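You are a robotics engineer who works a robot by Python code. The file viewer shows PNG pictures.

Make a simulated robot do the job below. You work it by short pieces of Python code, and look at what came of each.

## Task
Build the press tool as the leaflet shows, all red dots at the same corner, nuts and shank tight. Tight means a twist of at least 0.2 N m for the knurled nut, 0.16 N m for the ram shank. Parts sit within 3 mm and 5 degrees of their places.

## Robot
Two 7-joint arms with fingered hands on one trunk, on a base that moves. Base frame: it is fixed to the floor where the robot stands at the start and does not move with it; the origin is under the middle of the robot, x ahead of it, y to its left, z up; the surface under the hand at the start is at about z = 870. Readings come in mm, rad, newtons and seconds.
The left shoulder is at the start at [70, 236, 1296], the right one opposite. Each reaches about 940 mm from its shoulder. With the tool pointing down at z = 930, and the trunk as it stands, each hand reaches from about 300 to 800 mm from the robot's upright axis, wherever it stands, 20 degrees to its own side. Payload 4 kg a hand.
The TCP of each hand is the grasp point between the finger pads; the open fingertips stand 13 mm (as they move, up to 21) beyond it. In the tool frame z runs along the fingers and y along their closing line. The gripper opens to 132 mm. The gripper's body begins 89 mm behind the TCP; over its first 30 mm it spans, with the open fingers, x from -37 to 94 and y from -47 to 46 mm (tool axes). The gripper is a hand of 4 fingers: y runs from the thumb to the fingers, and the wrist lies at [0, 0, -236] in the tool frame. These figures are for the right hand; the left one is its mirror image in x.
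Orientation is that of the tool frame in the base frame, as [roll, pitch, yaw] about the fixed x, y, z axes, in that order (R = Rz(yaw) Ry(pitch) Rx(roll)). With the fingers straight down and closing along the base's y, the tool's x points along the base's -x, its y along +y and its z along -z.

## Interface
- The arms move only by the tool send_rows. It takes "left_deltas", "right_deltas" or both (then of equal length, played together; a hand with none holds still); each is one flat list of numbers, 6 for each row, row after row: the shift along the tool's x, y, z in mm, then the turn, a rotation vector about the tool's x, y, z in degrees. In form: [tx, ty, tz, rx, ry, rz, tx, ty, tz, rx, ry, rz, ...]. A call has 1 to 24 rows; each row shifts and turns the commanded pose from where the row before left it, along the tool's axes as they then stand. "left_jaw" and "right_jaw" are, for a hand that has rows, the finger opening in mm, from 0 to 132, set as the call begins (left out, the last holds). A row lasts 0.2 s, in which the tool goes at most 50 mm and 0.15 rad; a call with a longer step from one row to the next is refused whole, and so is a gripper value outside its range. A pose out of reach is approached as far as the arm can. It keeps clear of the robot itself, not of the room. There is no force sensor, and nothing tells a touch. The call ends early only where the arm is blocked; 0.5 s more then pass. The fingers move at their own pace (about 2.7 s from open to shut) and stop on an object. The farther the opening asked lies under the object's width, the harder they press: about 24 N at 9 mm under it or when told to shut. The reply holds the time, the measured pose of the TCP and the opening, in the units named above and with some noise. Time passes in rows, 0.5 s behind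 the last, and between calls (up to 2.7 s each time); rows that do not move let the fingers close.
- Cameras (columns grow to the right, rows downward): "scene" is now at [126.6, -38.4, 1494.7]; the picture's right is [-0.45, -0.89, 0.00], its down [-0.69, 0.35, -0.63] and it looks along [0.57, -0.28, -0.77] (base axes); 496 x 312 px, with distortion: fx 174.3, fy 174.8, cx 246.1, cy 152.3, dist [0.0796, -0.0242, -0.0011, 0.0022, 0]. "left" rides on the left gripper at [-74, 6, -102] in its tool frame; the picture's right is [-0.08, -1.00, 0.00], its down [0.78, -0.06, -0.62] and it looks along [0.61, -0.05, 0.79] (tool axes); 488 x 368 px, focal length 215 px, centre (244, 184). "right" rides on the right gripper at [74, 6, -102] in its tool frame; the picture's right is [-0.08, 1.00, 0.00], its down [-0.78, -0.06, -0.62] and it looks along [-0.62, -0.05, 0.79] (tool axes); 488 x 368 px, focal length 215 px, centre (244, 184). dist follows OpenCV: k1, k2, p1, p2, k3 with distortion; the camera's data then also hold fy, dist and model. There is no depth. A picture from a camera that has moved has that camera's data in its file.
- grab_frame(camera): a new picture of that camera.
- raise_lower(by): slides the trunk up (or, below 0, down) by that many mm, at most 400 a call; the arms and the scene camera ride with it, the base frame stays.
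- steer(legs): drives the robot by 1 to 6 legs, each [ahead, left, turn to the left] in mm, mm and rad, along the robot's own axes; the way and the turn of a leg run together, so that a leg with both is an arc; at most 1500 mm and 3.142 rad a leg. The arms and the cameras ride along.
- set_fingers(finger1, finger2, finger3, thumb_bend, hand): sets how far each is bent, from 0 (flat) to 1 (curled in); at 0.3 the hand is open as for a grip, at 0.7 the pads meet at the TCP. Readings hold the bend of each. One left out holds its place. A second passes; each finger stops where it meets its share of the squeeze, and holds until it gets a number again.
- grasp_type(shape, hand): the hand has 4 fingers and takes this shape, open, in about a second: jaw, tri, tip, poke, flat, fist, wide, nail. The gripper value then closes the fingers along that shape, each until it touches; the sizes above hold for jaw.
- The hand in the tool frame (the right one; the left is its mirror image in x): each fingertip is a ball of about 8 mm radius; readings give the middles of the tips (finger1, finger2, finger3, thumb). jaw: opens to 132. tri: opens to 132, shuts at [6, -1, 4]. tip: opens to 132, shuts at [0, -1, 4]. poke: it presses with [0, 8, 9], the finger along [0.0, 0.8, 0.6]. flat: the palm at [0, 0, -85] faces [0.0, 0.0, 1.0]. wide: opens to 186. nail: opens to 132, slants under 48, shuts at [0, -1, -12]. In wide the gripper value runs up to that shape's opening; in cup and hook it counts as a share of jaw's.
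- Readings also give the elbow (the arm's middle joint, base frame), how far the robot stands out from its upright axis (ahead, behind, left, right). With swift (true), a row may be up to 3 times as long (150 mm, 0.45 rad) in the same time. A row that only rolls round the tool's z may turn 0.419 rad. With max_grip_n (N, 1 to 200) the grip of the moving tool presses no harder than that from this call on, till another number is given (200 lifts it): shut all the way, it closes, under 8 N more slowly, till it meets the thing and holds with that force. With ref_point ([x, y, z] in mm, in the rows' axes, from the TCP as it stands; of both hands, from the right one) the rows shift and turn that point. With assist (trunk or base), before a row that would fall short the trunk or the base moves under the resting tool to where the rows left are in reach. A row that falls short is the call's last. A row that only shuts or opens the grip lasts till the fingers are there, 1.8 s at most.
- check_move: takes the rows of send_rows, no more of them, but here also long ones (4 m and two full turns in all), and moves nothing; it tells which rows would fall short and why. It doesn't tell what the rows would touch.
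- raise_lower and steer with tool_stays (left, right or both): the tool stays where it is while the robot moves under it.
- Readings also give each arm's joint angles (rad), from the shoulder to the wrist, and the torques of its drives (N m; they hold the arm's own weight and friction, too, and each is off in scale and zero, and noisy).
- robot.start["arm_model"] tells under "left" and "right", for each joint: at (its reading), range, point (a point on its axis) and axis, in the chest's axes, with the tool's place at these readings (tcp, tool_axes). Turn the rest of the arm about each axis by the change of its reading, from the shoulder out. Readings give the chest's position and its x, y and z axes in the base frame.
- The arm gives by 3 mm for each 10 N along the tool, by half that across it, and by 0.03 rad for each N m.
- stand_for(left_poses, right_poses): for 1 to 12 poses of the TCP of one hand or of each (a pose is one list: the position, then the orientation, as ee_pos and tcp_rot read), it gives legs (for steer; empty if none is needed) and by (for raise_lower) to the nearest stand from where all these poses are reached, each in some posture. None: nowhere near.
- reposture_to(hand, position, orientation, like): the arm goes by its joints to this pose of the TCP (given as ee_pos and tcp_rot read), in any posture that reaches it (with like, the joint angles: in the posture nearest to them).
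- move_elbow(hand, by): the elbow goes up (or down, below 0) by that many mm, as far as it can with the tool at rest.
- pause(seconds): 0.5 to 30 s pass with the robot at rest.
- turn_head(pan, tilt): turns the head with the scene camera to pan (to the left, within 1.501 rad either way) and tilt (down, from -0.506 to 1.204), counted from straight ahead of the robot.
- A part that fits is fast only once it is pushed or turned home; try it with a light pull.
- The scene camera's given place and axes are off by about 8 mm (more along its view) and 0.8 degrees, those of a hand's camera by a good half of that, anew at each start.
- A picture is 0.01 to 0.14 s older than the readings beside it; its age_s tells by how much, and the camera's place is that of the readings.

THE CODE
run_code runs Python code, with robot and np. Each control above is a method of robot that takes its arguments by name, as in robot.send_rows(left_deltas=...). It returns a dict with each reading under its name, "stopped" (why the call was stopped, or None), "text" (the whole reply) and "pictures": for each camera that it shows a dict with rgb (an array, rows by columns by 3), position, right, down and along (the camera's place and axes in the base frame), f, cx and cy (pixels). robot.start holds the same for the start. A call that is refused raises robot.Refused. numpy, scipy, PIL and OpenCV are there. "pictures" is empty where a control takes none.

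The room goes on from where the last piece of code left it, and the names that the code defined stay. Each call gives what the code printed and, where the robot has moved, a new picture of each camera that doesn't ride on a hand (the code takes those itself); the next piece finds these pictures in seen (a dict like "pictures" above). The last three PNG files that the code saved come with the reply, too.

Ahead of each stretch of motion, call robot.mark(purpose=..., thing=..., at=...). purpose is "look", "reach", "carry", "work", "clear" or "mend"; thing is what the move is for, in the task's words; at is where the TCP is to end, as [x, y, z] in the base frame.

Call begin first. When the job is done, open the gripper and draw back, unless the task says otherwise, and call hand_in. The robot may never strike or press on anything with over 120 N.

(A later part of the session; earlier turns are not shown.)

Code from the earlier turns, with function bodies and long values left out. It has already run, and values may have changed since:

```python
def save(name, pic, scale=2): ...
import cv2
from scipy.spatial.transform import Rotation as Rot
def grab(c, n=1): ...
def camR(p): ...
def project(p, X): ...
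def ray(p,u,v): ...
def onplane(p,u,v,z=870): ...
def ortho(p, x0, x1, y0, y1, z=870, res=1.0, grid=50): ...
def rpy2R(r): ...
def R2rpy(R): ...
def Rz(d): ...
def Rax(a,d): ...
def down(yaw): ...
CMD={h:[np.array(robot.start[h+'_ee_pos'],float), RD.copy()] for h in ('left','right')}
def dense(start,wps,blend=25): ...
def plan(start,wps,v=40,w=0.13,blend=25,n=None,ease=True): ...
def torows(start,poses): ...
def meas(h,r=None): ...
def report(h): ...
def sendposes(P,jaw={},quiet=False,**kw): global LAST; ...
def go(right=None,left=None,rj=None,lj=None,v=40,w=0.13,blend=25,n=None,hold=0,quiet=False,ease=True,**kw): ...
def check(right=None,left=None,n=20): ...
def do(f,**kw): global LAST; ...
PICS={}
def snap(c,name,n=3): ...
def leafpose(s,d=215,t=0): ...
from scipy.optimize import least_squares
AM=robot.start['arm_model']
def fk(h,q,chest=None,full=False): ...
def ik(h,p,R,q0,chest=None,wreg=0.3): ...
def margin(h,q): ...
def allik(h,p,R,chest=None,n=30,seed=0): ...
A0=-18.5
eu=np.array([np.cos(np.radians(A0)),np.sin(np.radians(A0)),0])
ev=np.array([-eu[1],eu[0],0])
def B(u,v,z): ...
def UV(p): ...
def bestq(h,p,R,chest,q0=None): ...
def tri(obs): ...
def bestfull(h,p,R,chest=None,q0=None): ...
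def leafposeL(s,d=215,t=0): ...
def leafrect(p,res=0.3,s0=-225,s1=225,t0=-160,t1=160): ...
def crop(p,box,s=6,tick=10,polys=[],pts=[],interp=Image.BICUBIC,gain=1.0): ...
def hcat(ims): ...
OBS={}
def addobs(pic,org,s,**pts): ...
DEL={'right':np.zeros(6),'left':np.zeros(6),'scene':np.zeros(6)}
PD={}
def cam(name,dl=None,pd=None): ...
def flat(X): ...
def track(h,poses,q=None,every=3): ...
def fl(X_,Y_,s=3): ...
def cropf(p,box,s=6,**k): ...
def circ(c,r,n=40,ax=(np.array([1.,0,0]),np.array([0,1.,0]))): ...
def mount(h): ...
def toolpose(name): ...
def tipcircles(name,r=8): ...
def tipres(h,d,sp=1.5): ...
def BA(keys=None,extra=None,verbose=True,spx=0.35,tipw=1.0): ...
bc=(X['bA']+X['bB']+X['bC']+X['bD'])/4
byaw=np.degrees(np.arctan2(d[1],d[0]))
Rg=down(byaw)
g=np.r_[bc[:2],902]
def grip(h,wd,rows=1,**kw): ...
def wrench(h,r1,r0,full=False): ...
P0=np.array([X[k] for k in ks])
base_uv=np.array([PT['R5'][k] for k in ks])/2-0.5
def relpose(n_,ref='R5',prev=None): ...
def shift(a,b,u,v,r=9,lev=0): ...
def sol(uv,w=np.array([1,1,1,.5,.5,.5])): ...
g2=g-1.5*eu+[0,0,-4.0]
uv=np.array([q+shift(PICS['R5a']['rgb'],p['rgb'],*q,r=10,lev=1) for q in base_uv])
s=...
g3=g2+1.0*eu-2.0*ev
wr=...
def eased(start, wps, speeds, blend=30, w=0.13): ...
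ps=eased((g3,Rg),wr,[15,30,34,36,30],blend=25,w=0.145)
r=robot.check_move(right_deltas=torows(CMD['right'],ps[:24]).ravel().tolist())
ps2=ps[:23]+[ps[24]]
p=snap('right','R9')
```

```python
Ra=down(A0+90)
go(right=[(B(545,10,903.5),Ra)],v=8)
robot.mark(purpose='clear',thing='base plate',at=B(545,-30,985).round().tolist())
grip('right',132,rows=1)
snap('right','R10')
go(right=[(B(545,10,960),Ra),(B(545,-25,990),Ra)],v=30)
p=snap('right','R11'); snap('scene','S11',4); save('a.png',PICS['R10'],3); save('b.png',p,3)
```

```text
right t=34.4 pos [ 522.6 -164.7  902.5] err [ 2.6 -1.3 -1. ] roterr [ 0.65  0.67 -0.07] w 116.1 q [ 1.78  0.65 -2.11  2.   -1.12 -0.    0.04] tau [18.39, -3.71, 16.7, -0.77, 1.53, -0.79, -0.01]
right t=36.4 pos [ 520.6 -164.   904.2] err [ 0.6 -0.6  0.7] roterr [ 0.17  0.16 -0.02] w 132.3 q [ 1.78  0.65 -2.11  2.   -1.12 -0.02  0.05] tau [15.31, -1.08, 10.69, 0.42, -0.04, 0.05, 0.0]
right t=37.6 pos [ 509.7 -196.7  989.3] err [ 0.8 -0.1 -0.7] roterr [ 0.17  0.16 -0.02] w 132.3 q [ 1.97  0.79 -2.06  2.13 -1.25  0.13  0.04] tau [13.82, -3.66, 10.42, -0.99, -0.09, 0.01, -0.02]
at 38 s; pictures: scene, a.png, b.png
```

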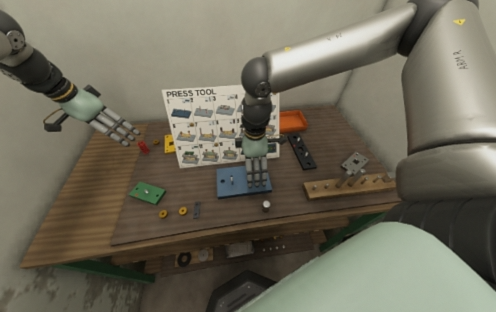

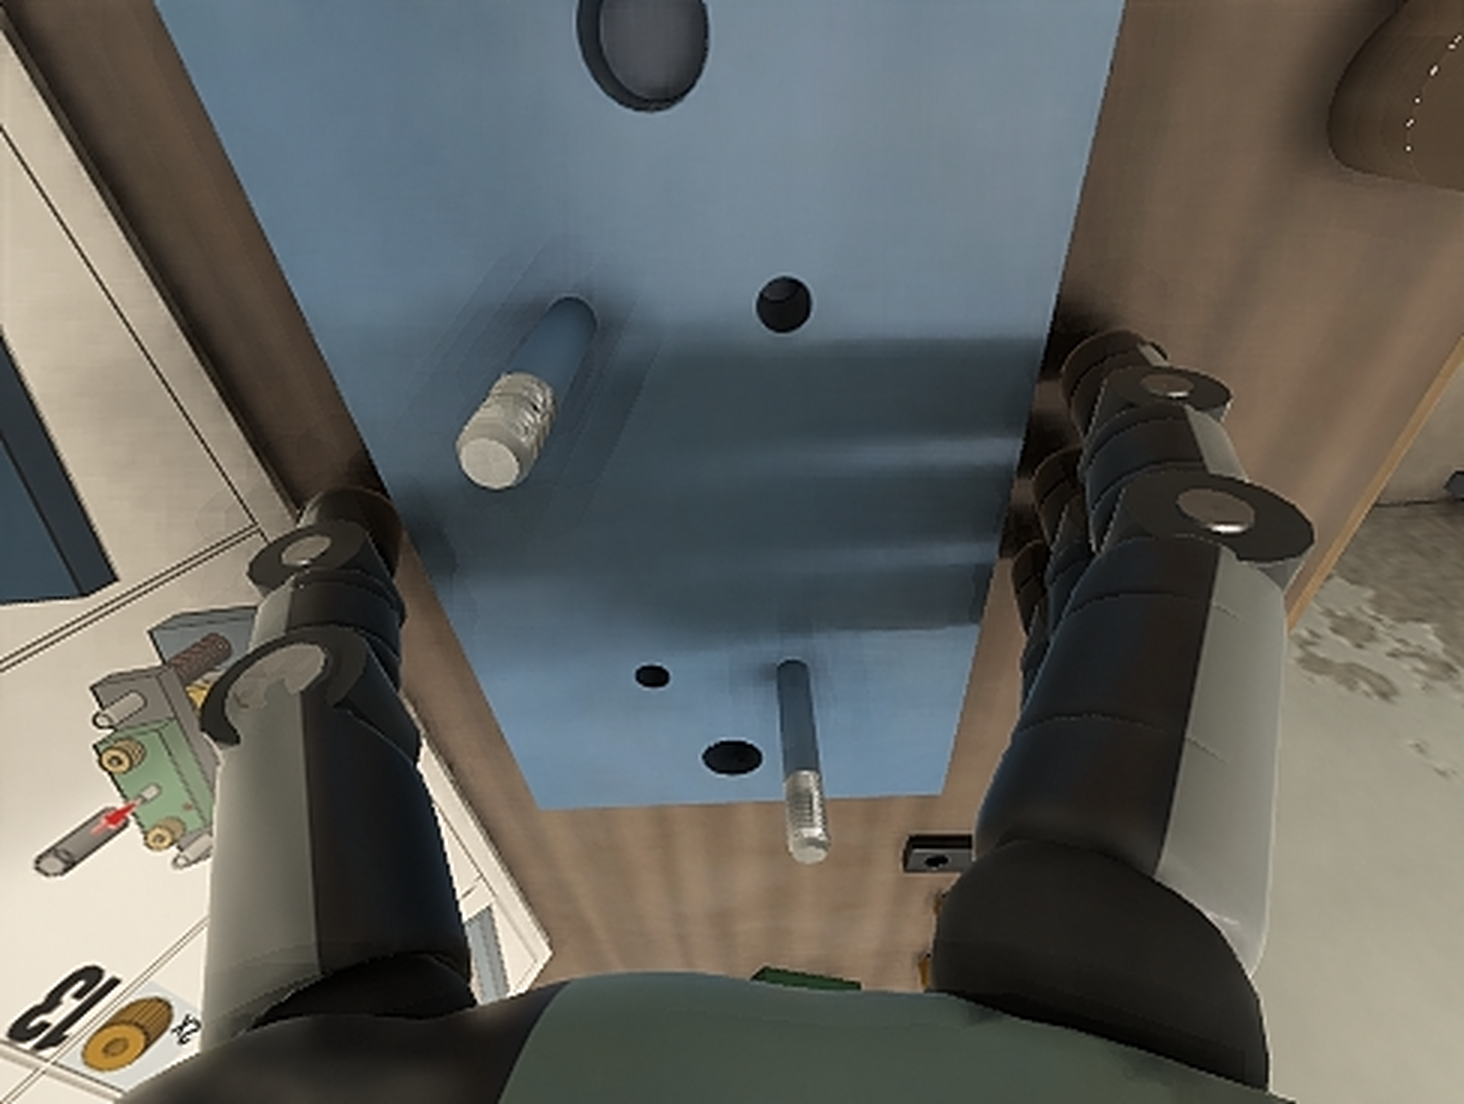

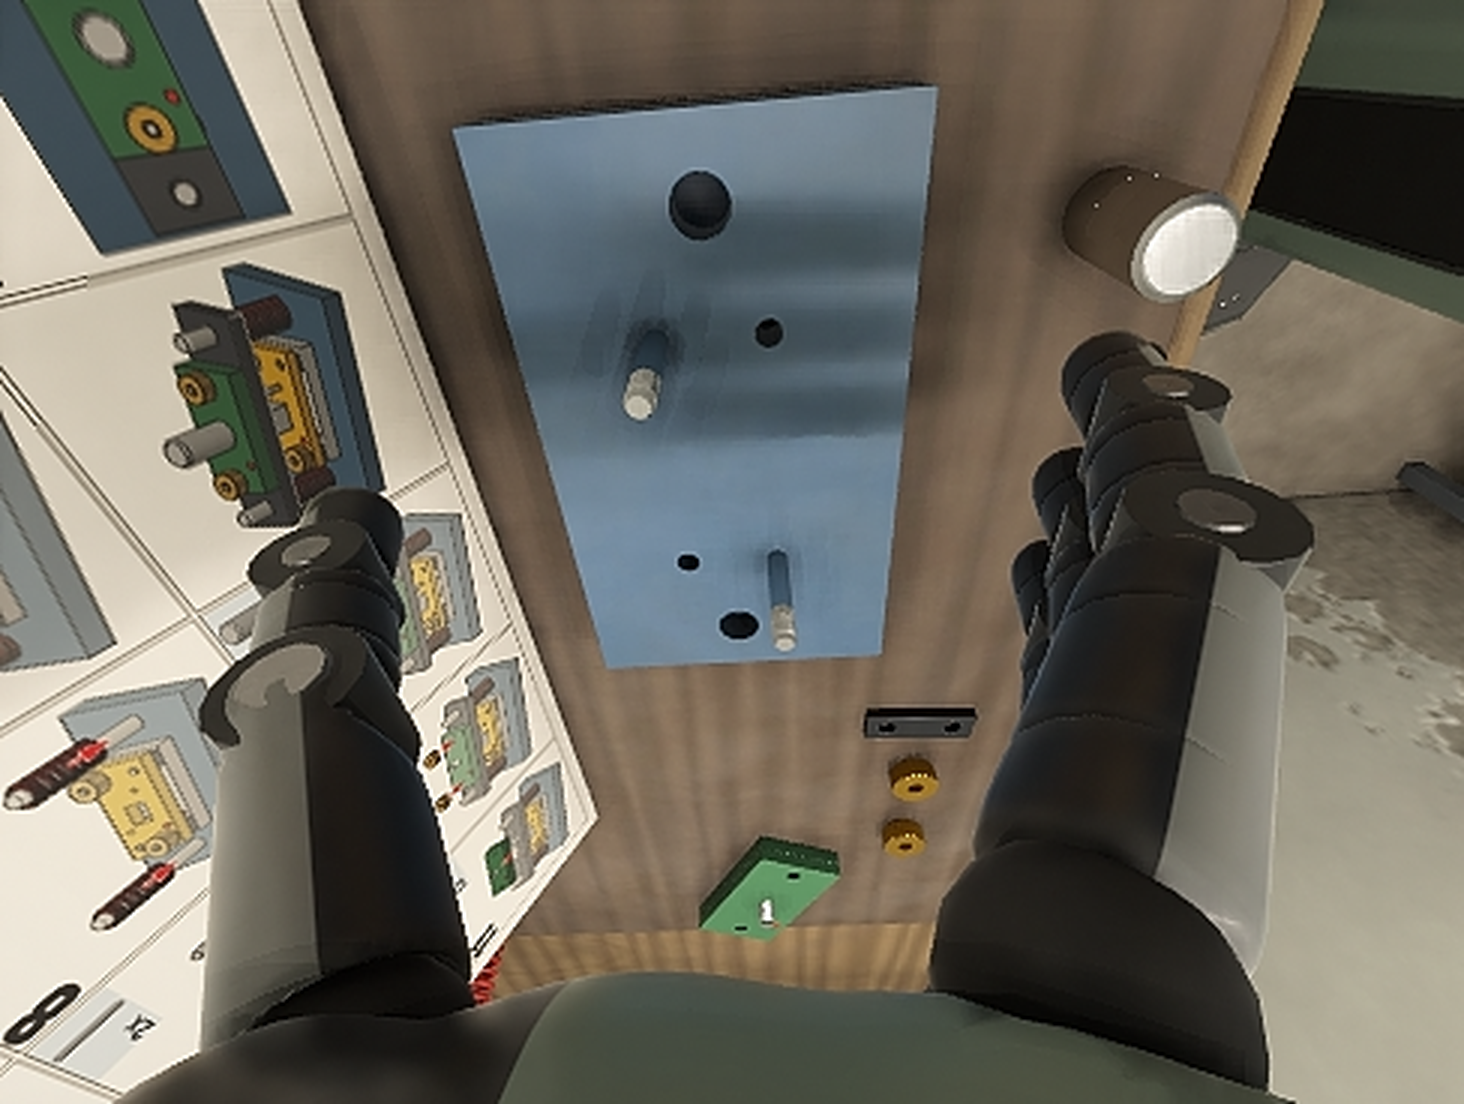

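```python
from scipy import ndimage as ndi
def findedges(img,uv,nv,rng=2.5,pol=0,minc=4.0,chan=None):
    t=np.arange(-rng-1.5,rng+1.51,0.25)
    tv=np.stack([-nv[:,1],nv[:,0]],1)
    prof=0
    for o in (-0.6,0,0.6):
        pts=uv[:,None,:]+t[None,:,None]*nv[:,None,:]+o*tv[:,None,:]
        prof=prof+cv2.remap(img,pts[...,0].astype(np.float32),pts[...,1].astype(np.float32),cv2.INTER_LINEAR)/3
    if chan is not None: prof=(prof@np.array(chan,np.float32))[...,None]
    gr=ndi.gaussian_filter1d(prof,1.6,axis=1,order=1,mode='nearest')*4
    mag=np.linalg.norm(gr,axis=2)/np.sqrt(gr.shape[2])
    if pol: mag=mag*(np.sign(gr.sum(2))==pol)
    wt=np.exp(-0.5*(t/(rng*0.9))**2)*(np.abs(t)<=rng)
    k=np.argmax(mag*wt,1); k=np.clip(k,1,len(t)-2); i=np.arange(len(k))
    for _ in range(3):
        k=np.clip(k+(mag[i,k+1]>mag[i,k])*1-(mag[i,k-1]>mag[i,k])*1,1,len(t)-2)
    a,b,c=mag[i,k-1],mag[i,k],mag[i,k+1]
    den=a-2*b+c; off=np.where(den<-1e-6,0.5*(a-c)/np.where(den<-1e-6,den,-1),0)
    d=t[k]+0.25*np.clip(off,-1,1)
    H,W=img.shape[:2]
    ok=(b>minc)&(np.abs(d)<=rng)&(uv[:,0]>2)&(uv[:,0]<W-3)&(uv[:,1]>2)&(uv[:,1]<H-3)
    return d,ok,b
class F:
    # a curve in one picture. fn(P,campos)->Nx3 ; pol=+1: brighter on the left-hand normal side as computed
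    def __init__(s,pic,fn,mask=None,pol=0,chan=None,w=1.0,name='',minc=4.0): s.pic=pic;s.fn=fn;s.mask=mask;s.pol=pol;s.chan=chan;s.w=w;s.name=name;s.minc=minc
def getcam(n,P):
    h=PICS[n]['hand']
    dl=np.array([P.get(f'D{h}{i}',DEL[h][i]) for i in range(6)]); pd0=PD.get(n,np.zeros(6))
    return cam(n,dl,np.array([P.get(f'{n}_{i}',pd0[i]) for i in range(6)]))
def efit(feats,P,free,rngs=(4,2.5,1.5),extra=None,freepics=[],freecam=[],spx=0.5,verbose=True,pdsig=(.6,.0015),commit=True):
    P=dict(P); free=dict(free)   # free: name->(mean,sigma)
    for n in freepics:
        for i in range(6): P[f'{n}_{i}']=PD.get(n,np.zeros(6))[i]; free[f'{n}_{i}']=(0,pdsig[0] if i<3 else pdsig[1])
    for h in freecam:
        for i in range(6): P[f'D{h}{i}']=DEL[h][i]; free[f'D{h}{i}']=(0,4 if i<3 else .005)
    keys=list(free); mu=np.array([free[k][0] if isinstance(free[k],tuple) else P[k] for k in keys],float); sg=np.array([free[k][1] if isinstance(free[k],tuple) else free[k] for k in keys],float)
    pics=sorted({f.pic for f in feats}); IM={n:PICS[n]['rgb'].astype(np.float32) for n in pics}
    for rng in rngs:
        C={n:getcam(n,P) for n in pics}
        for f in feats:
            c=C[f.pic]; Xs=f.fn(P,c['position']); uv=project(c,Xs); tg=np.gradient(uv,axis=0); tg/=np.linalg.norm(tg,axis=1)[:,None]+1e-9
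            nv=np.stack([tg[:,1],-tg[:,0]],1)
            d,ok,st=findedges(IM[f.pic],uv,nv,rng,f.pol,f.minc,f.chan)
            ok&=((Xs-c['position'])@c['along'])>5
            if f.mask is not None: ok&=f.mask(uv)
            f.nv=nv;f.e=uv+d[:,None]*nv;f.ok=ok
            sp=np.linalg.norm(np.gradient(uv,axis=0),axis=1); f.ww=f.w*np.sqrt(np.minimum(sp/1.5,1))
        def res(x):
            Q=dict(P); Q.update(zip(keys,x)); C={n:getcam(n,Q) for n in pics}; out=[]
            for f in feats:
                if f.ok.any():
                    c=C[f.pic]; uv=project(c,f.fn(Q,c['position']))
                    r=(((uv-f.e)*f.nv).sum(1))[f.ok]/spx
                    out.append(np.sign(r)*np.sqrt(np.log1p(r*r)+1e-12)*f.ww[f.ok])
            out.append((x-mu)/sg)
            for h in freecam:
                if h!='scene': out.append(tipres(h,np.array([Q[f'D{h}{i}'] for i in range(6)])))
            if extra: out.append(np.atleast_1d(np.array(extra(Q),float)))
            return np.concatenate(out)
        s=least_squares(res,np.array([P[k] for k in keys],float),x_scale='jac',max_nfev=25,diff_step=None)
        P.update(zip(keys,s.x))
    sd=np.sqrt(np.diag(np.linalg.inv(s.jac.T@s.jac)))
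    C={n:getcam(n,P) for n in pics}
    for f in feats:
        c=C[f.pic]; f.uv=project(c,f.fn(P,c['position'])); f.r=((f.uv-f.e)*f.nv).sum(1)
    if commit:
        for n in freepics: PD[n]=np.array([P[f'{n}_{i}'] for i in range(6)])
        for h in freecam: DEL[h]=np.array([P[f'D{h}{i}'] for i in range(6)])
    if verbose:
        print(' '.join('%s=%.2f(%.2f)'%(k,P[k],q) for k,q in zip(keys,sd) if not any(k.startswith(n+'_') for n in freepics) and not any(k.startswith('D'+h) for h in freecam)))
        for n in freepics: d=np.array([P[f'{n}_{i}'] for i in range(6)]); print(' ',n,d[:3],np.degrees(d[3:]))
        for h in freecam: i0=keys.index(f'D{h}0'); print(' ',h,DEL[h][:3],np.degrees(DEL[h][3:]),'sd',sd[i0:i0+3],np.degrees(sd[i0+3:i0+6]))
        print('  med|r|',{n:round(float(np.median(np.abs(np.concatenate([f.r[f.ok] for f in feats if f.pic==n])))),2) for n in pics})
    return {k:v for k,v in P.items() if not any(k.startswith(n+'_') for n in freepics) and not any(k.startswith('D'+h) for h in freecam)}
def showfit(feats,pic,box=None,s=4,gain=1.0,edges=True):
    fs=[f for f in feats if f.pic==pic]
    if box is None:
        a=np.vstack([f.uv for f in fs]); H,W=PICS[pic]['rgb'].shape[:2]
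        box=(max(0,a[:,0].min()-12),max(0,a[:,1].min()-12),min(W,a[:,0].max()+12),min(H,a[:,1].max()+12))
    return crop(PICS[pic],box,s,tick=20,polys=[f.uv for f in fs],pts=np.vstack([f.e[f.ok] for f in fs]) if edges else [],gain=gain)
def seg(a,b,n=30,m=0.04): return np.array(a,float)+np.outer(np.linspace(m,1-m,n),np.array(b,float)-np.array(a,float))
def frame(P,pre):
    R=Rz(P[pre+'yaw'])
    if pre+'rx' in P: R=Rot.from_rotvec(np.radians([P[pre+'rx'],P[pre+'ry'],0])).as_matrix()@R
    return np.array([P[pre+'x'],P[pre+'y'],P[pre+'z']]),R
def W_(P,pre,L): o,R=frame(P,pre); return np.array(L,float)@R.T+o
def basefeats(pic,pre,edges=(0,1,2,3),mask=None,studs=True,holes=(1,-1),big=(1,-1),tops=(1,-1)):
    fs=[]
    cs=lambda P:[(-P['L']/2,-P['W']/2,0),(P['L']/2,-P['W']/2,0),(P['L']/2,P['W']/2,0),(-P['L']/2,P['W']/2,0)]
    for i in edges: fs.append(F(pic,lambda P,c,i=i:W_(P,pre,seg(cs(P)[i],cs(P)[(i+1)%4],40)),mask,w=0.6))
    for s_ in big: fs.append(F(pic,lambda P,c,s_=s_:W_(P,pre,circ((s_*P['px'],0,0),P['pr'],40)),mask,chan=[.33,.33,.33]))
    for s_ in holes: fs.append(F(pic,lambda P,c,s_=s_:W_(P,pre,circ((s_*P['dx'],-s_*P['dy'],0),P['dr'],24)),mask))
    if studs:
        for s_ in tops:
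            for sd in (1,-1): fs.append(F(pic,lambda P,c,s_=s_,sd=sd:cylside(W_(P,pre,(s_*P['dx'],s_*P['dy'],26)),W_(P,pre,(s_*P['dx'],s_*P['dy'],P['sh']-2)),P['sr'],c,sd),mask,w=0.5))
    return fs
def cylside(a,b,r,c,sd,n=14):
    a=np.array(a,float);b=np.array(b,float); ax=(b-a)/np.linalg.norm(b-a); w=c-a; w=w-(w@ax)*ax; D=np.linalg.norm(w); w/=D
    o=r*(r/D*w+sd*np.sqrt(max(1-(r/D)**2,0))*np.cross(ax,w)); return seg(a+o,b+o,n,0)
# plate frame: x along length (to +v at the new place)
GB=dict(L=200,W=120,px=78,pr=7.5,dx=43.5,dy=17,dr=4.2,sh=43,sr=4,ax=bc[0],ay=bc[1],az=905,ayaw=byaw,bx=521,by=-163.5,bz=905,byaw=A0+90)
for k,uv in dict(d1=(784,305),d2=(652,676),P2=(732,757),C=(942,794),D=(540,809)).items(): print(k,onplane(cam('R10'),uv[0]/3-.5,uv[1]/3-.5,905))
for k,uv in dict(d1=(768,333),d2=(688,562),P2=(739,625),C=(880,654),D=(609,667)).items(): print(k,onplane(cam('R11'),uv[0]/3-.5,uv[1]/3-.5,905))
```

```text
d1 [ 492.8  -198.15  905.  ]
d2 [ 552.08 -127.99  905.  ]
P2 [547.08 -89.89 905.  ]
C [497.7  -49.45 905.  ]
D [610.29 -87.69 905.  ]
d1 [ 493.45 -197.76  905.  ]
d2 [ 552.88 -127.59  905.  ]
P2 [547.77 -89.01 905.  ]
C [498.41 -49.36 905.  ]
D [610.23 -87.29 905.  ]
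at 38 s; pictures: none, as the robot has not moved
```

```python
GB['bx']=522.7;GB['by']=-162.9
def nofing(uv): # outside open-jaw fingers (right cam)
    u,v=uv.T; return ~(((u>330)&(v>105))|((u<142)&(v>158))|(v>318))
fs=basefeats('R4','a',mask=nofing)+basefeats('R5a','a',mask=nofing)+basefeats('R1','a',mask=nofing,edges=(0,1,2,3),big=(-1,))+basefeats('R10','b',mask=nofing)+basefeats('R11','b',mask=nofing)
fr={k:3 for k in ('L','W','px','pr','dx','dy','dr','sr','ax','ay','az','ayaw','bx','by','bz','byaw')}
GB=efit(fs,GB,fr,freepics=['R1','R4','R5a','R10','R11'],freecam=['right'],extra=lambda Q:[(Q['az']-Q['bz'])/0.05])
showfit(fs,'R10',s=3).save('a.png'); showfit(fs,'R11',s=5).save('b.png'); showfit(fs,'R4',s=4).save('c.png')
```

```text
L=199.64(0.64) W=119.66(0.39) px=77.88(0.25) pr=8.24(0.04) dx=42.95(0.15) dy=17.00(0.06) dr=4.28(0.03) sr=3.86(0.05) ax=582.67(0.85) ay=-648.46(0.63) az=904.71(1.05) ayaw=-16.43(0.20) bx=522.76(0.65) by=-162.65(0.87) bz=904.71(1.05) byaw=71.50(0.20)
  R1 [0.3  0.13 0.02] [ 0.01 -0.01  0.03]
  R4 [-0.04 -0.46 -0.18] [-0.02  0.01 -0.01]
  R5a [-0.25  0.35  0.01] [ 0.02  0.03 -0.01]
  R10 [0.08 0.1  0.21] [ 0.   -0.01 -0.04]
  R11 [-0.08 -0.11 -0.04] [ 0.02 -0.01  0.04]
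  right [ 3.94  2.16 -3.99] [-0.02  0.08 -0.37] sd [0.59 0.68 0.93] [0.07 0.13 0.16]
  med|r| {'R1': 0.13, 'R10': 0.14, 'R11': 0.16, 'R4': 0.13, 'R5a': 0.13}
at 38 s; pictures: a.png, b.png, c.png
```

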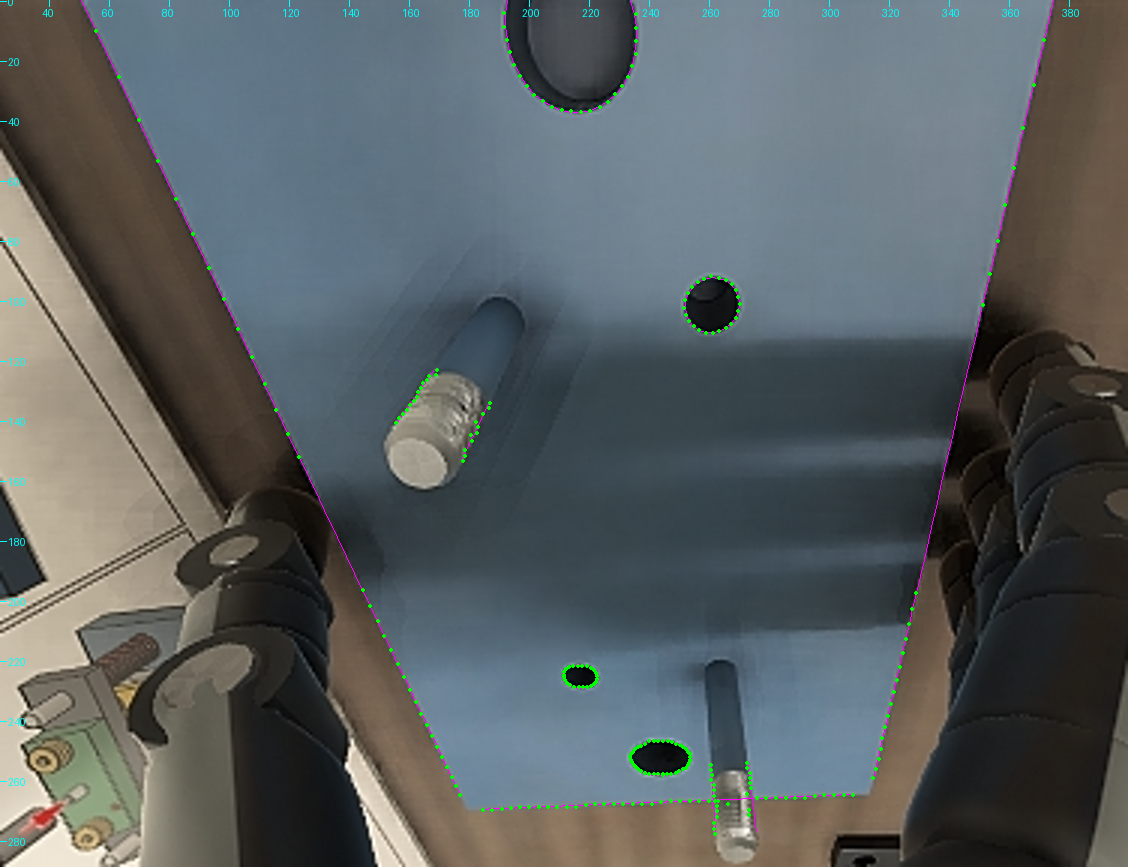

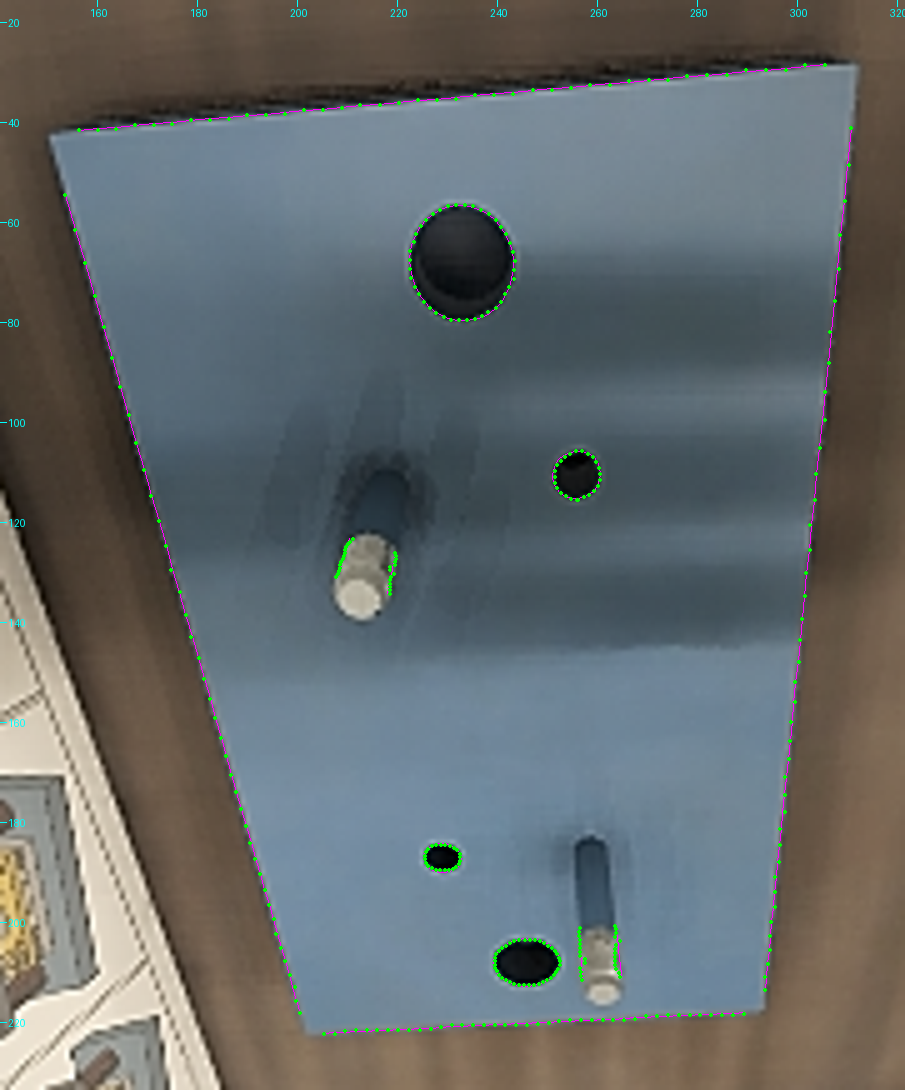

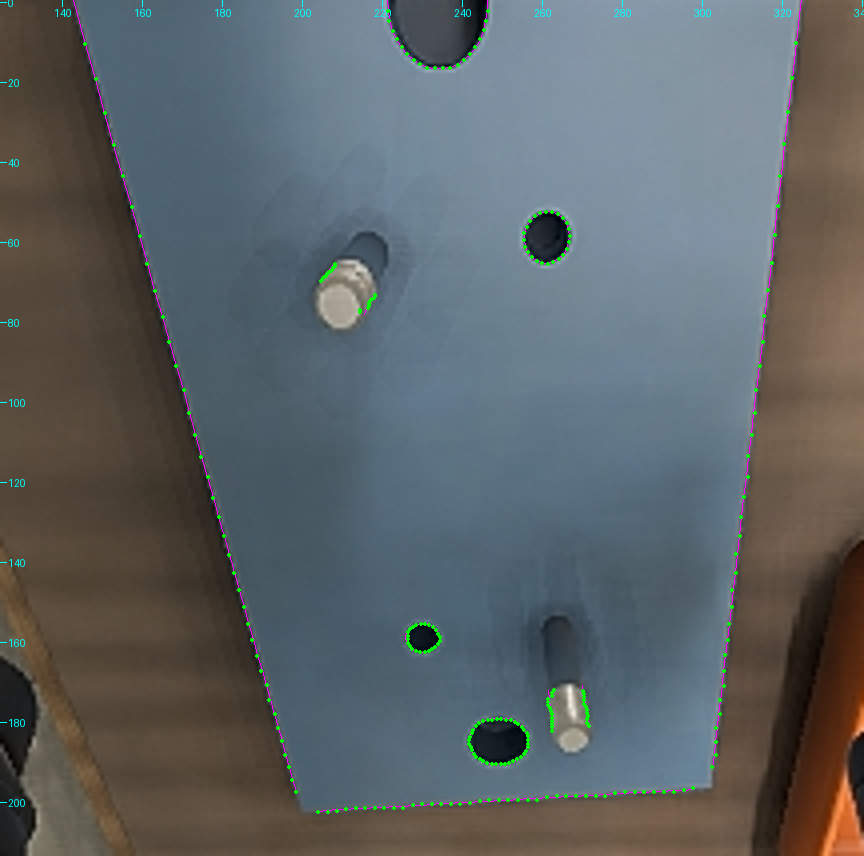

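```python
GB.update(L=200,W=120,px=78,dx=43,dy=17)
DEL['left']=np.array([-0.75,-3.62,-0.13,0,0,0])
hcat([crop(PICS['S4'],(295,140,410,210),7),crop(PICS['L1'],(380,140,488,230),6)]).save('a.png')
hcat([crop(PICS['S0'],(280,135,395,205),7),crop(PICS['L0'],(380,115,488,215),6)]).save('b.png')
```

```text
at 38 s; pictures: a.png, b.png
```

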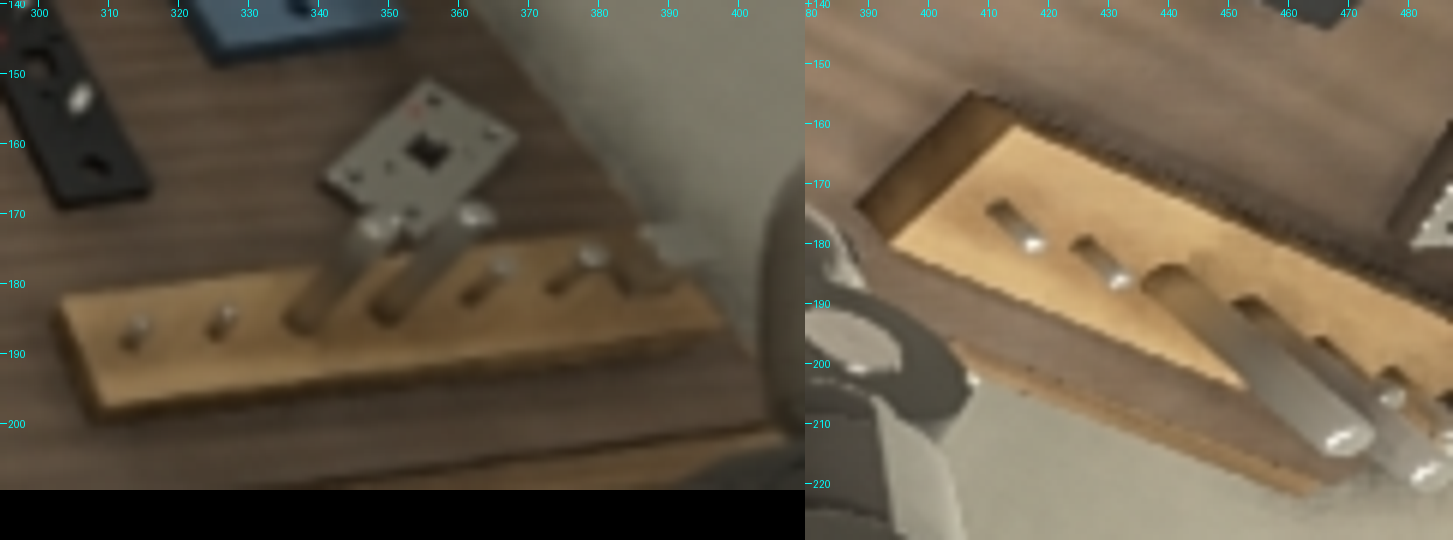

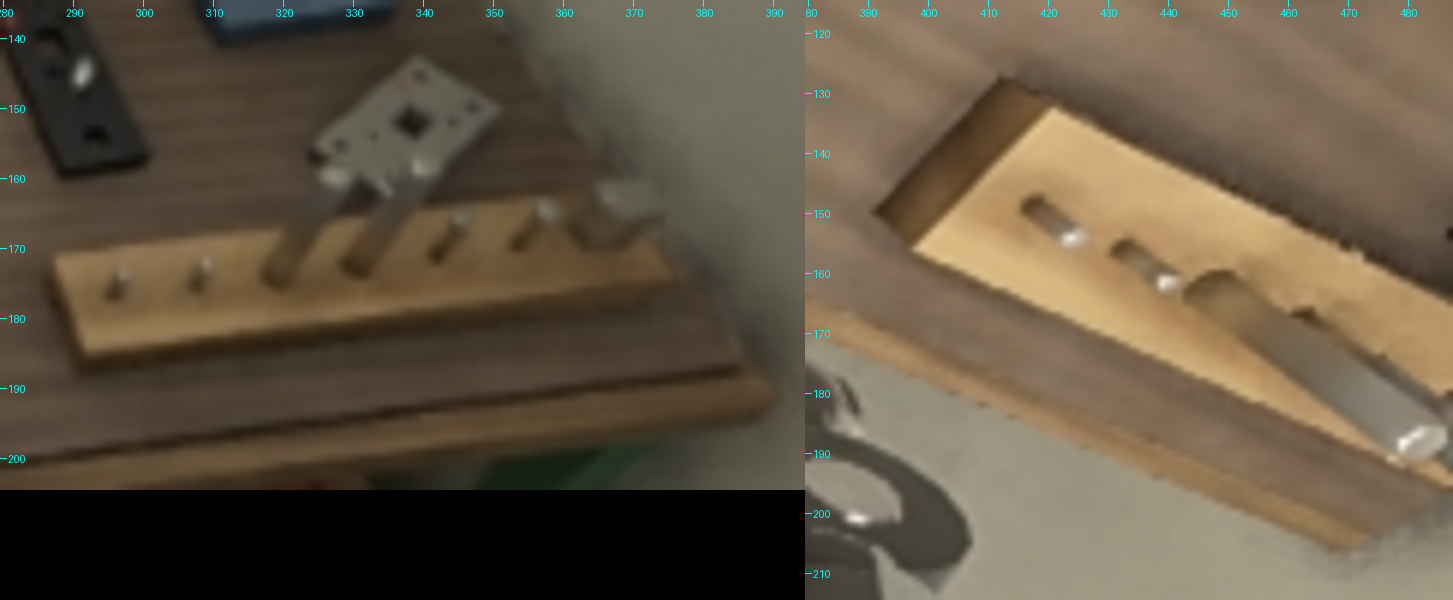

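```python
addobs('S4',(295,140),7,rFL=(63,298),rNL=(102,412),dw1=(139,325),dw2=(225,316),pl1=(377,226),pl2=(474,215),pn1=(501,265),pn2=(592,257),sq=(672,240),hP1=(95,165))
o=805
addobs('L1',(380,140),6,rFL=(1017-o,125),rNL=(890-o,244),dw1=(1034-o,244),dw2=(1120-o,280),pl1=(1348-o,437),pl2=(1427-o,472),pn1=(1392-o,395))
addobs('S0',(280,135),7,rFL=(55,257),rNL=(83,357),dw1=(121,277),dw2=(205,269),pl1=(334,177),pl2=(425,168),pn1=(458,220),pn2=(546,211),sq=(630,197),hP1=(96,135))
addobs('L0',(380,115),6,rFL=(1053-o,107),rNL=(912-o,250),dw1=(1073-o,236),dw2=(1168-o,282),pl1=(1421-o,441))
addobs('R11',(0,0),3,n1=(915,787),n2=(903,845),stF=(886,727),stN=(953,726),shk=(1188,245))
addobs('L0',(0,0),3,n2=(520,108),n1=(632,162),stF=(717,162),stN=(693,220),shk=(1019,408),hP1=(1433,302))
addobs('L1',(0,0),3,n2=(575,242),n1=(674,285),stF=(749,284),stN=(726,331),shk=(1021,493),hP1=(1398,401))
addobs('S0',(0,0),3,n2=(456,601),n1=(513,592),shk=(752,572),bB=(936,417),bA=(1009,404),bP1=(972,401),hdot=(845,413))
addobs('S4',(0,0),3,n2=(488,641),n1=(548,631),shk=(798,611),bB=(980,443),bA=(1057,428),bP1=(1014,423),hdot=(882,437))
keep=DEL['right'].copy(); keepPD=dict(PD)
X=BA(extra=flat,spx=0.4,verbose=False)
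DEL['right']=keep; PD.update({k:v for k,v in keepPD.items() if k.startswith('R')})
for k in ('rFL','rNL','dw1','dw2','pl1','pl2','pn1','pn2','sq','n1','n2','stF','stN','shk','hP1','bB'): print(k,UV(X[k]).round(1),np.round(max(np.linalg.norm(project(cam(n),X[k])[0]-uv) for n,uv in OBS[k].items()),2))
for k,z in (('pn2',X['pn1'][2]),('sq',X['pn1'][2])): print(k,UV(onplane(cam('S4'),*OBS[k]['S4'],z)))
print('table right edge',UV(onplane(cam('R4'),175/3,0,876)),UV(onplane(cam('R4'),497/3,724/3,876)))
print('wall corner',tri([(cam('R4'),485/3,700/3)]+[(cam('R4'),440/3,820/3)])[0] if 0 else '')
ws=[]
for n_,(a,b) in (('R4',(485,700)),('R4',(440,820)),('R0',(190,742)),('R0',(0,985)),('R2',(200,757)),('R2',(75,1100))):
    c=cam(n_); w=UV(ray(c,a/3-.5,b/3-.5)); o_=UV(c['position']); nn=np.array([-w[1],w[0]]); nn/=np.linalg.norm(nn); ws.append(np.r_[nn,nn@o_[:2]])
ws=np.array(ws); print('corner',np.linalg.lstsq(ws[:,:2],ws[:,2],rcond=None)[0])
```

```text
left [-0.2  -2.92 -0.62] [ 0.27 -0.15  0.11] sd [0.76 0.87 0.95] [0.19 0.14 0.14]
right [ 3.77  2.18 -3.92] [-0.08  0.12 -0.48] sd [0.58 0.75 0.9 ] [0.14 0.12 0.14]
scene [ 0.26 -2.58 14.58] [0.18 0.12 0.06] sd [3.06 3.13 1.73] [0.26 0.23 0.17]
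rFL [ 495.  -211.6  909.2] 0.43
rNL [ 434.3 -210.2  909.7] 0.61
dw1 [ 464.7 -234.1  933.4] 0.21
dw2 [ 464.5 -279.4  933.6] 0.56
pl1 [ 465.4 -324.5 1001.5] 0.21
pl2 [ 464.7 -369.7 1000.7] 0.51
pn1 [ 468.3 -415.   945.4] 0.49
pn2 [ 462.1 -453.3  953.3] 0.03
sq [ 478.8 -521.7  929. ] 0.12
n1 [458.8 228.6 896.5] 0.24
n2 [459.  292.6 895.8] 0.49
stF [476.4 184.1 888.8] 0.34
stN [442.2 186.2 888.3] 0.21
shk [427.8 -52.6 924.7] 0.86
hP1 [ 583.4 -266.6  897. ] 0.67
bB [ 656.8 -373.9  905.5] 1.13
pn2 [ 466.08 -460.72  945.44]
sq [ 470.2  -504.51  945.44]
table right edge [ 672.88 -567.63  876.  ] [ 969.55 -565.62  876.  ]
wall corner 
corner [ 991.33 -591.4 ]
at 38 s; pictures: none, as the robot has not moved
```

```python
TLc,r1=tri([(cam('S4'),486/3-.5,267/3-.5),(cam('L4'),*fl(905,101))]); TRc,r2=tri([(cam('S4'),837/3-.5,245/3-.5),(cam('R2'),667/3-.5,824/3-.5),(cam('S0'),264.2,74.4)])
print(UV(TLc),r1,UV(TRc),r2)
print(UV(tri([(cam('S4'),539/3-.5,503/3-.5),(cam('L4'),*fl(1050,833)),(cam('R11'),597/3-.5,822/3-.5)])[0]))
c=cam('L4')
for k,(a,b,z) in dict(nut=(812,487,896),s1=(848,477,888),s2=(906,495,888),spring_top=(957,412,938),nut2=(640,707,896),spr2top=(612,752,938),spr2bot=(620,838,883),footL=(777,601,887),wedge=(884,563,887),yA=(657,646,893),yB=(728,599,893),yC=(872,706,893),yD=(800,765,893)).items():
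    print(k,UV(onplane(c,*fl(a,b),z)).round())
def armpolys(pic,h,rad=(50,40,35)):
    rd=PICS[pic]['read']; c=cam(pic); ch=(np.array(rd['chest position']),np.array(rd['chest axes']).T)
    P,Q,pts,axs=fk(h,rd[h+'_joint angles'],ch,True); out=[]
    for (a,b),r in zip(((pts[3],pts[4]),(pts[4],pts[5]),(pts[5],P-Q[:,2]*89)),rad):
        for sd in (1,-1): out.append(project(c,cylside(a,b,r,c['position'],sd)))
        out.append(project(c,seg(a,b,10,0)))
    return out
crop(PICS['S11'],(200,0,496,210),5,tick=0,polys=armpolys('S11','right',(40,35,30))).save('a.png')
crop(PICS['S4'],(0,0,200,170),6,tick=0,polys=armpolys('S4','left',(40,35,30))).save('b.png')
```

```text
[ 798.33  256.34 1146.81] [array([0.2, 0.3]), array([0.3, 1.1])] [ 792.49 -160.69 1148.17] [array([ 0.2, -0.1]), array([-0.8,  0.2]), array([-0.5,  0.1])]
[644.95 261.02 889.63]
nut [912. 166. 896.]
s1 [916. 122. 888.]
s2 [871. 103. 888.]
spring_top [883.  43. 938.]
nut2 [803. 378. 896.]
spr2top [758. 413. 938.]
spr2bot [754. 417. 883.]
footL [833. 264. 887.]
wedge [822. 180. 887.]
yA [837. 348. 893.]
yB [846. 292. 893.]
yC [737. 279. 893.]
yD [732. 333. 893.]
at 38 s; pictures: a.png, b.png
```

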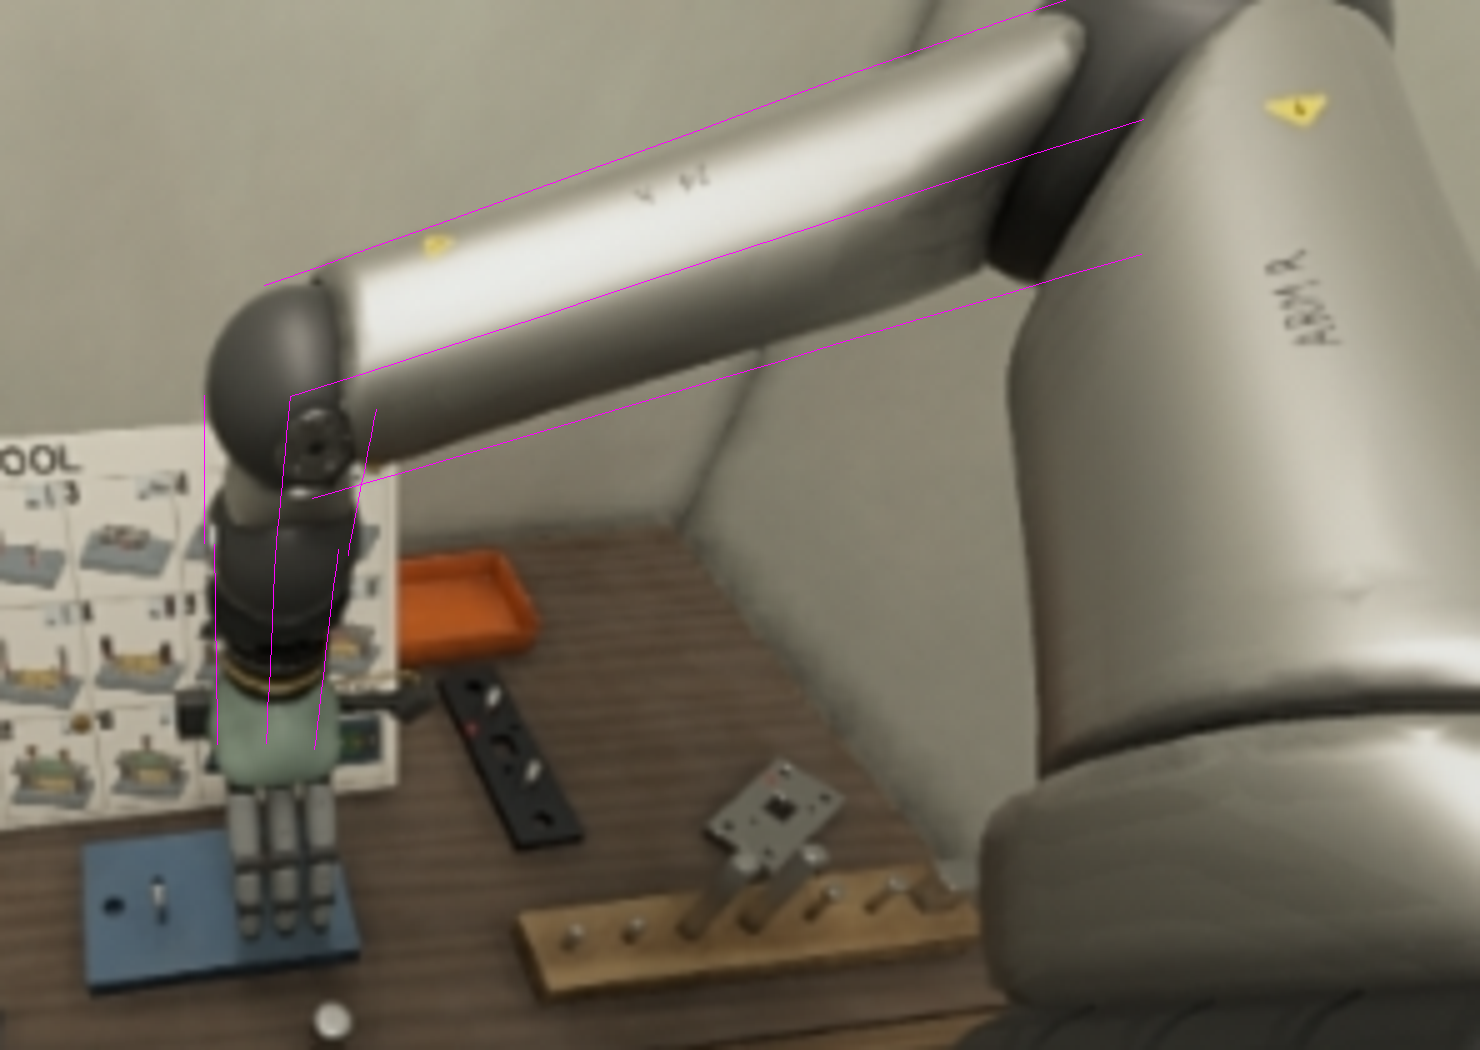

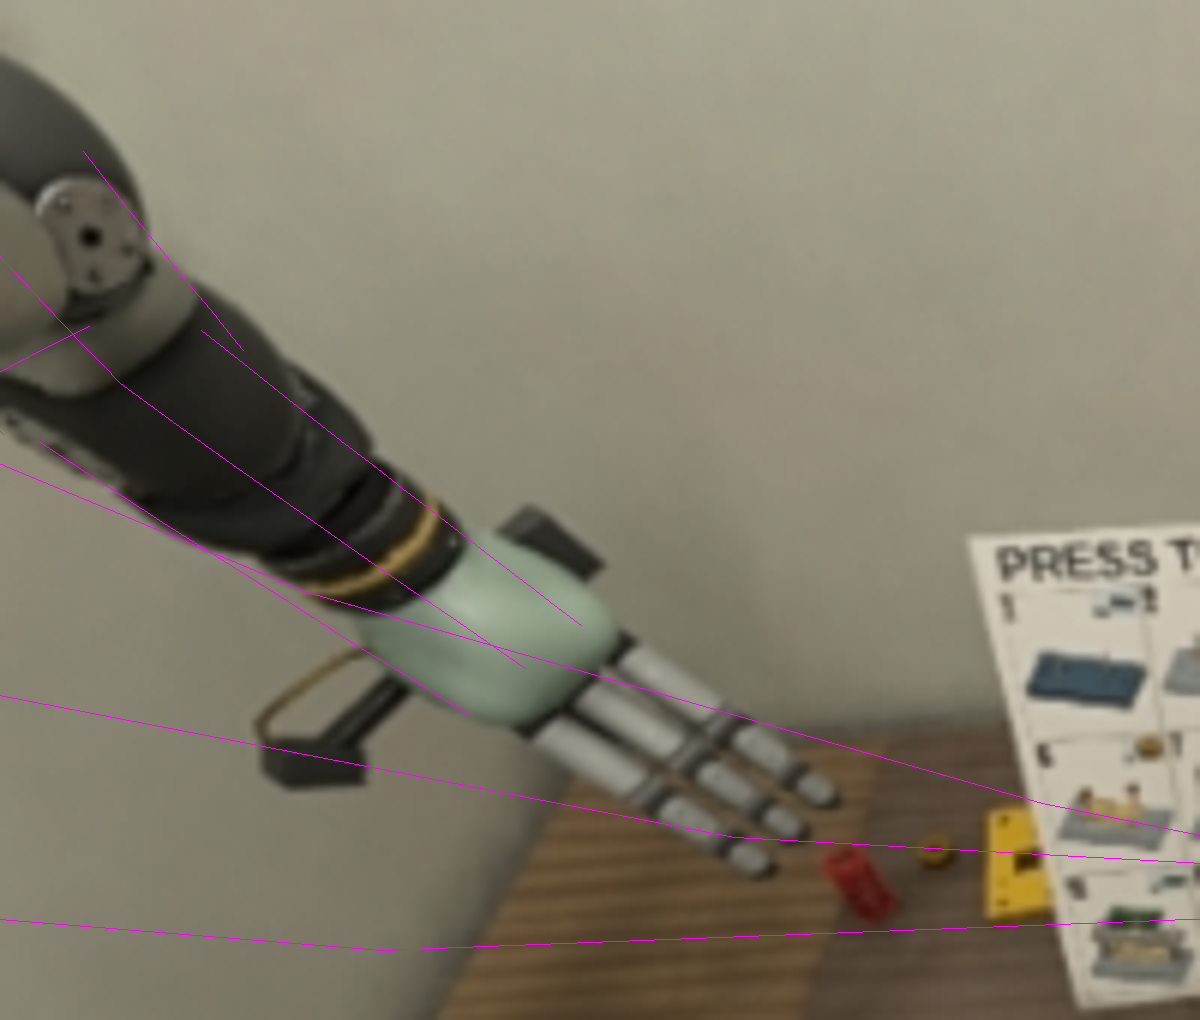

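```python
def chestof(u,v,hd,dz): return (B(u,v,1296.7+dz),Rz(A0+hd))
EDGE=seg(B(797,-161,1147),B(799,260,1147),43,0)
def segdist(a,b,Pn):
    ab=b-a; t=np.clip((Pn-a)@ab/(ab@ab),0,1); return np.linalg.norm(Pn-a-np.outer(t,ab),axis=1).min()
def armclear(h,q,ch):
    P,Q,pts,axs=fk(h,q,ch,True)
    return min(segdist(pts[3],pts[4],EDGE)-39,segdist(pts[4],pts[5],EDGE)-39,segdist(pts[5],P-Q[:,2]*100,EDGE)-42)
def bestclear(h,p,zax,ch,q0=None):
    lo,hi=np.array(AM[h]['range']).T
    q0=np.array([1.6,0.9,-2.2,0.8,-1.1,0.4,0]) if q0 is None else q0
    def f(q):
        P,Q=fk(h,q,ch); m=np.minimum(q-lo,hi-q)[:6]
        return np.r_[P-p,200*(Q[:,2]-zax),2*np.exp(-m/0.15),0.01*q[6]]
    s=least_squares(f,q0,bounds=(lo,hi),max_nfev=50); return s.x,np.linalg.norm(s.fun[:6])
T=dict(nut=B(912,166,892),strip=B(893,112,893),spring=B(872,40,925),over=B(900,112,1190),yel=B(788,313,897),nut2=B(803,378,892),spr2=B(756,415,925),asm=B(545,10,930),asmhi=B(545,10,1060))
for (u,v,hd) in ((70,30,-30),(90,30,-45),(70,30,-60),(90,-40,-45),(90,100,-45)):
  for dz in (-50,0,50,100):
    ch=chestof(u,v,hd,dz); row=[]
    for k,p in T.items():
        q,er=bestclear('left',p,np.array([0,0,-1.]),ch)
        row.append('%s --%3.0f  '%(k,er) if er>1.5 else '%s %.2f/%3.0f'%(k,margin('left',q)[:6].min(),min(armclear('left',q,ch),99)))
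    print((u,v,hd,dz),' '.join(row))
```

```text
(70, 30, -30, -50) nut --  5   strip 0.09/  7 spring 0.19/ 32 over -- 38   yel 0.19/ 12 nut2 0.19/ 70 spr2 0.03/ 99 asm 0.31/ 99 asmhi 0.29/ 99
(70, 30, -30, 0) nut --  6   strip 0.04/  7 spring 0.20/ 32 over -- 27   yel 0.29/ 13 nut2 0.29/ 70 spr2 0.16/ 99 asm 0.35/ 99 asmhi 0.28/ 99
(70, 30, -30, 50) nut -- 10   strip --  3   spring 0.11/ 29 over -- 17   yel 0.38/ 13 nut2 0.39/ 69 spr2 0.30/ 99 asm 0.37/ 99 asmhi 0.29/ 99
(70, 30, -30, 100) nut -- 17   strip -- 10   spring --  2   over -- 10   yel 0.47/ 13 nut2 0.48/ 68 spr2 0.43/ 99 asm 0.41/ 99 asmhi 0.33/ 99
(90, 30, -45, -50) nut 0.21/ 39 strip 0.22/ 39 spring 0.20/ 32 over -- 62   yel 0.41/ 12 nut2 0.36/ 68 spr2 -- 74   asm 0.05/ 99 asmhi 0.03/ 99
(90, 30, -45, 0) nut 0.30/ 45 strip 0.31/ 44 spring 0.27/ 32 over -- 41   yel 0.32/ 13 nut2 0.33/ 73 spr2 0.46/ 99 asm 0.11/ 99 asmhi 0.01/ 99
(90, 30, -45, 50) nut 0.39/ 49 strip 0.39/ 47 spring 0.35/ 32 over -- 18   yel 0.42/ 14 nut2 0.45/ 72 spr2 0.39/ 99 asm 0.19/ 99 asmhi 0.03/ 99
(90, 30, -45, 100) nut 0.48/ 48 strip 0.47/ 48 spring 0.42/ 32 over 0.00/ 99 yel 0.56/ 13 nut2 0.62/ 70 spr2 0.54/ 99 asm 0.30/ 99 asmhi 0.07/ 99
(70, 30, -60, -50) nut 0.08/ 35 strip 0.07/ 35 spring 0.03/ 32 over --140   yel 0.48/ 10 nut2 0.52/ 59 spr2 0.35/ 99 asm -- 44   asmhi -- 72  
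(70, 30, -60, 0) nut 0.25/ 45 strip 0.24/ 44 spring 0.16/ 32 over --118   yel 0.47/ 11 nut2 0.48/ 64 spr2 0.41/ 99 asm 0.02/ 99 asmhi -- 65  
(70, 30, -60, 50) nut 0.42/ 49 strip 0.40/ 48 spring 0.30/ 32 over -- 93   yel 0.52/ 12 nut2 0.52/ 62 spr2 0.45/ 99 asm 0.11/ 99 asmhi -- 54  
(70, 30, -60, 100) nut 0.57/ 47 strip 0.53/ 48 spring 0.43/ 32 over -- 65   yel 0.72/ 11 nut2 0.61/ 65 spr2 0.44/ 99 asm 0.22/ 99 asmhi --  4  
(90, -40, -45, -50) nut 0.19/ 37 strip 0.19/ 38 spring 0.16/ 32 over -- 87   yel 0.41/ 10 nut2 0.42/ 60 spr2 -- 49   asm --  8   asmhi -- 27  
(90, -40, -45, 0) nut 0.30/ 44 strip 0.29/ 44 spring 0.25/ 32 over -- 65   yel 0.35/ 12 nut2 0.42/ 65 spr2 0.41/ 99 asm 0.03/ 99 asmhi -- 24  
(90, -40, -45, 50) nut 0.40/ 47 strip 0.39/ 47 spring 0.34/ 32 over -- 41   yel 0.43/ 12 nut2 0.52/ 64 spr2 0.46/ 99 asm 0.12/ 99 asmhi -- 15  
(90, -40, -45, 100) nut 0.49/ 45 strip 0.48/ 48 spring 0.42/ 32 over -- 13   yel 0.64/ 11 nut2 0.71/ 61 spr2 0.71/ 99 asm 0.22/ 99 asmhi --  3  
(90, 100, -45, -50) nut 0.24/ 39 strip 0.25/ 37 spring 0.23/ 32 over -- 42   yel 0.31/ 13 nut2 0.24/ 74 spr2 0.49/ 99 asm 0.19/ 99 asmhi 0.17/ 99
(90, 100, -45, 0) nut 0.31/ 45 strip 0.32/ 42 spring 0.29/ 32 over -- 23   yel 0.24/ 14 nut2 0.29/ 76 spr2 0.41/ 99 asm 0.24/ 99 asmhi 0.15/ 99
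(90, 100, -45, 50) nut 0.39/ 48 strip 0.39/ 45 spring 0.35/ 32 over --  5   yel 0.35/ 14 nut2 0.40/ 76 spr2 0.40/ 99 asm 0.32/ 99 asmhi 0.17/ 99
(90, 100, -45, 100) nut 0.46/ 47 strip 0.45/ 45 spring 0.41/ 32 over 0.04/ 99 yel 0.51/ 14 nut2 0.55/ 75 spr2 0.50/ 99 asm 0.39/ 99 asmhi 0.21/ 99
at 38 s; pictures: none, as the robot has not moved
```

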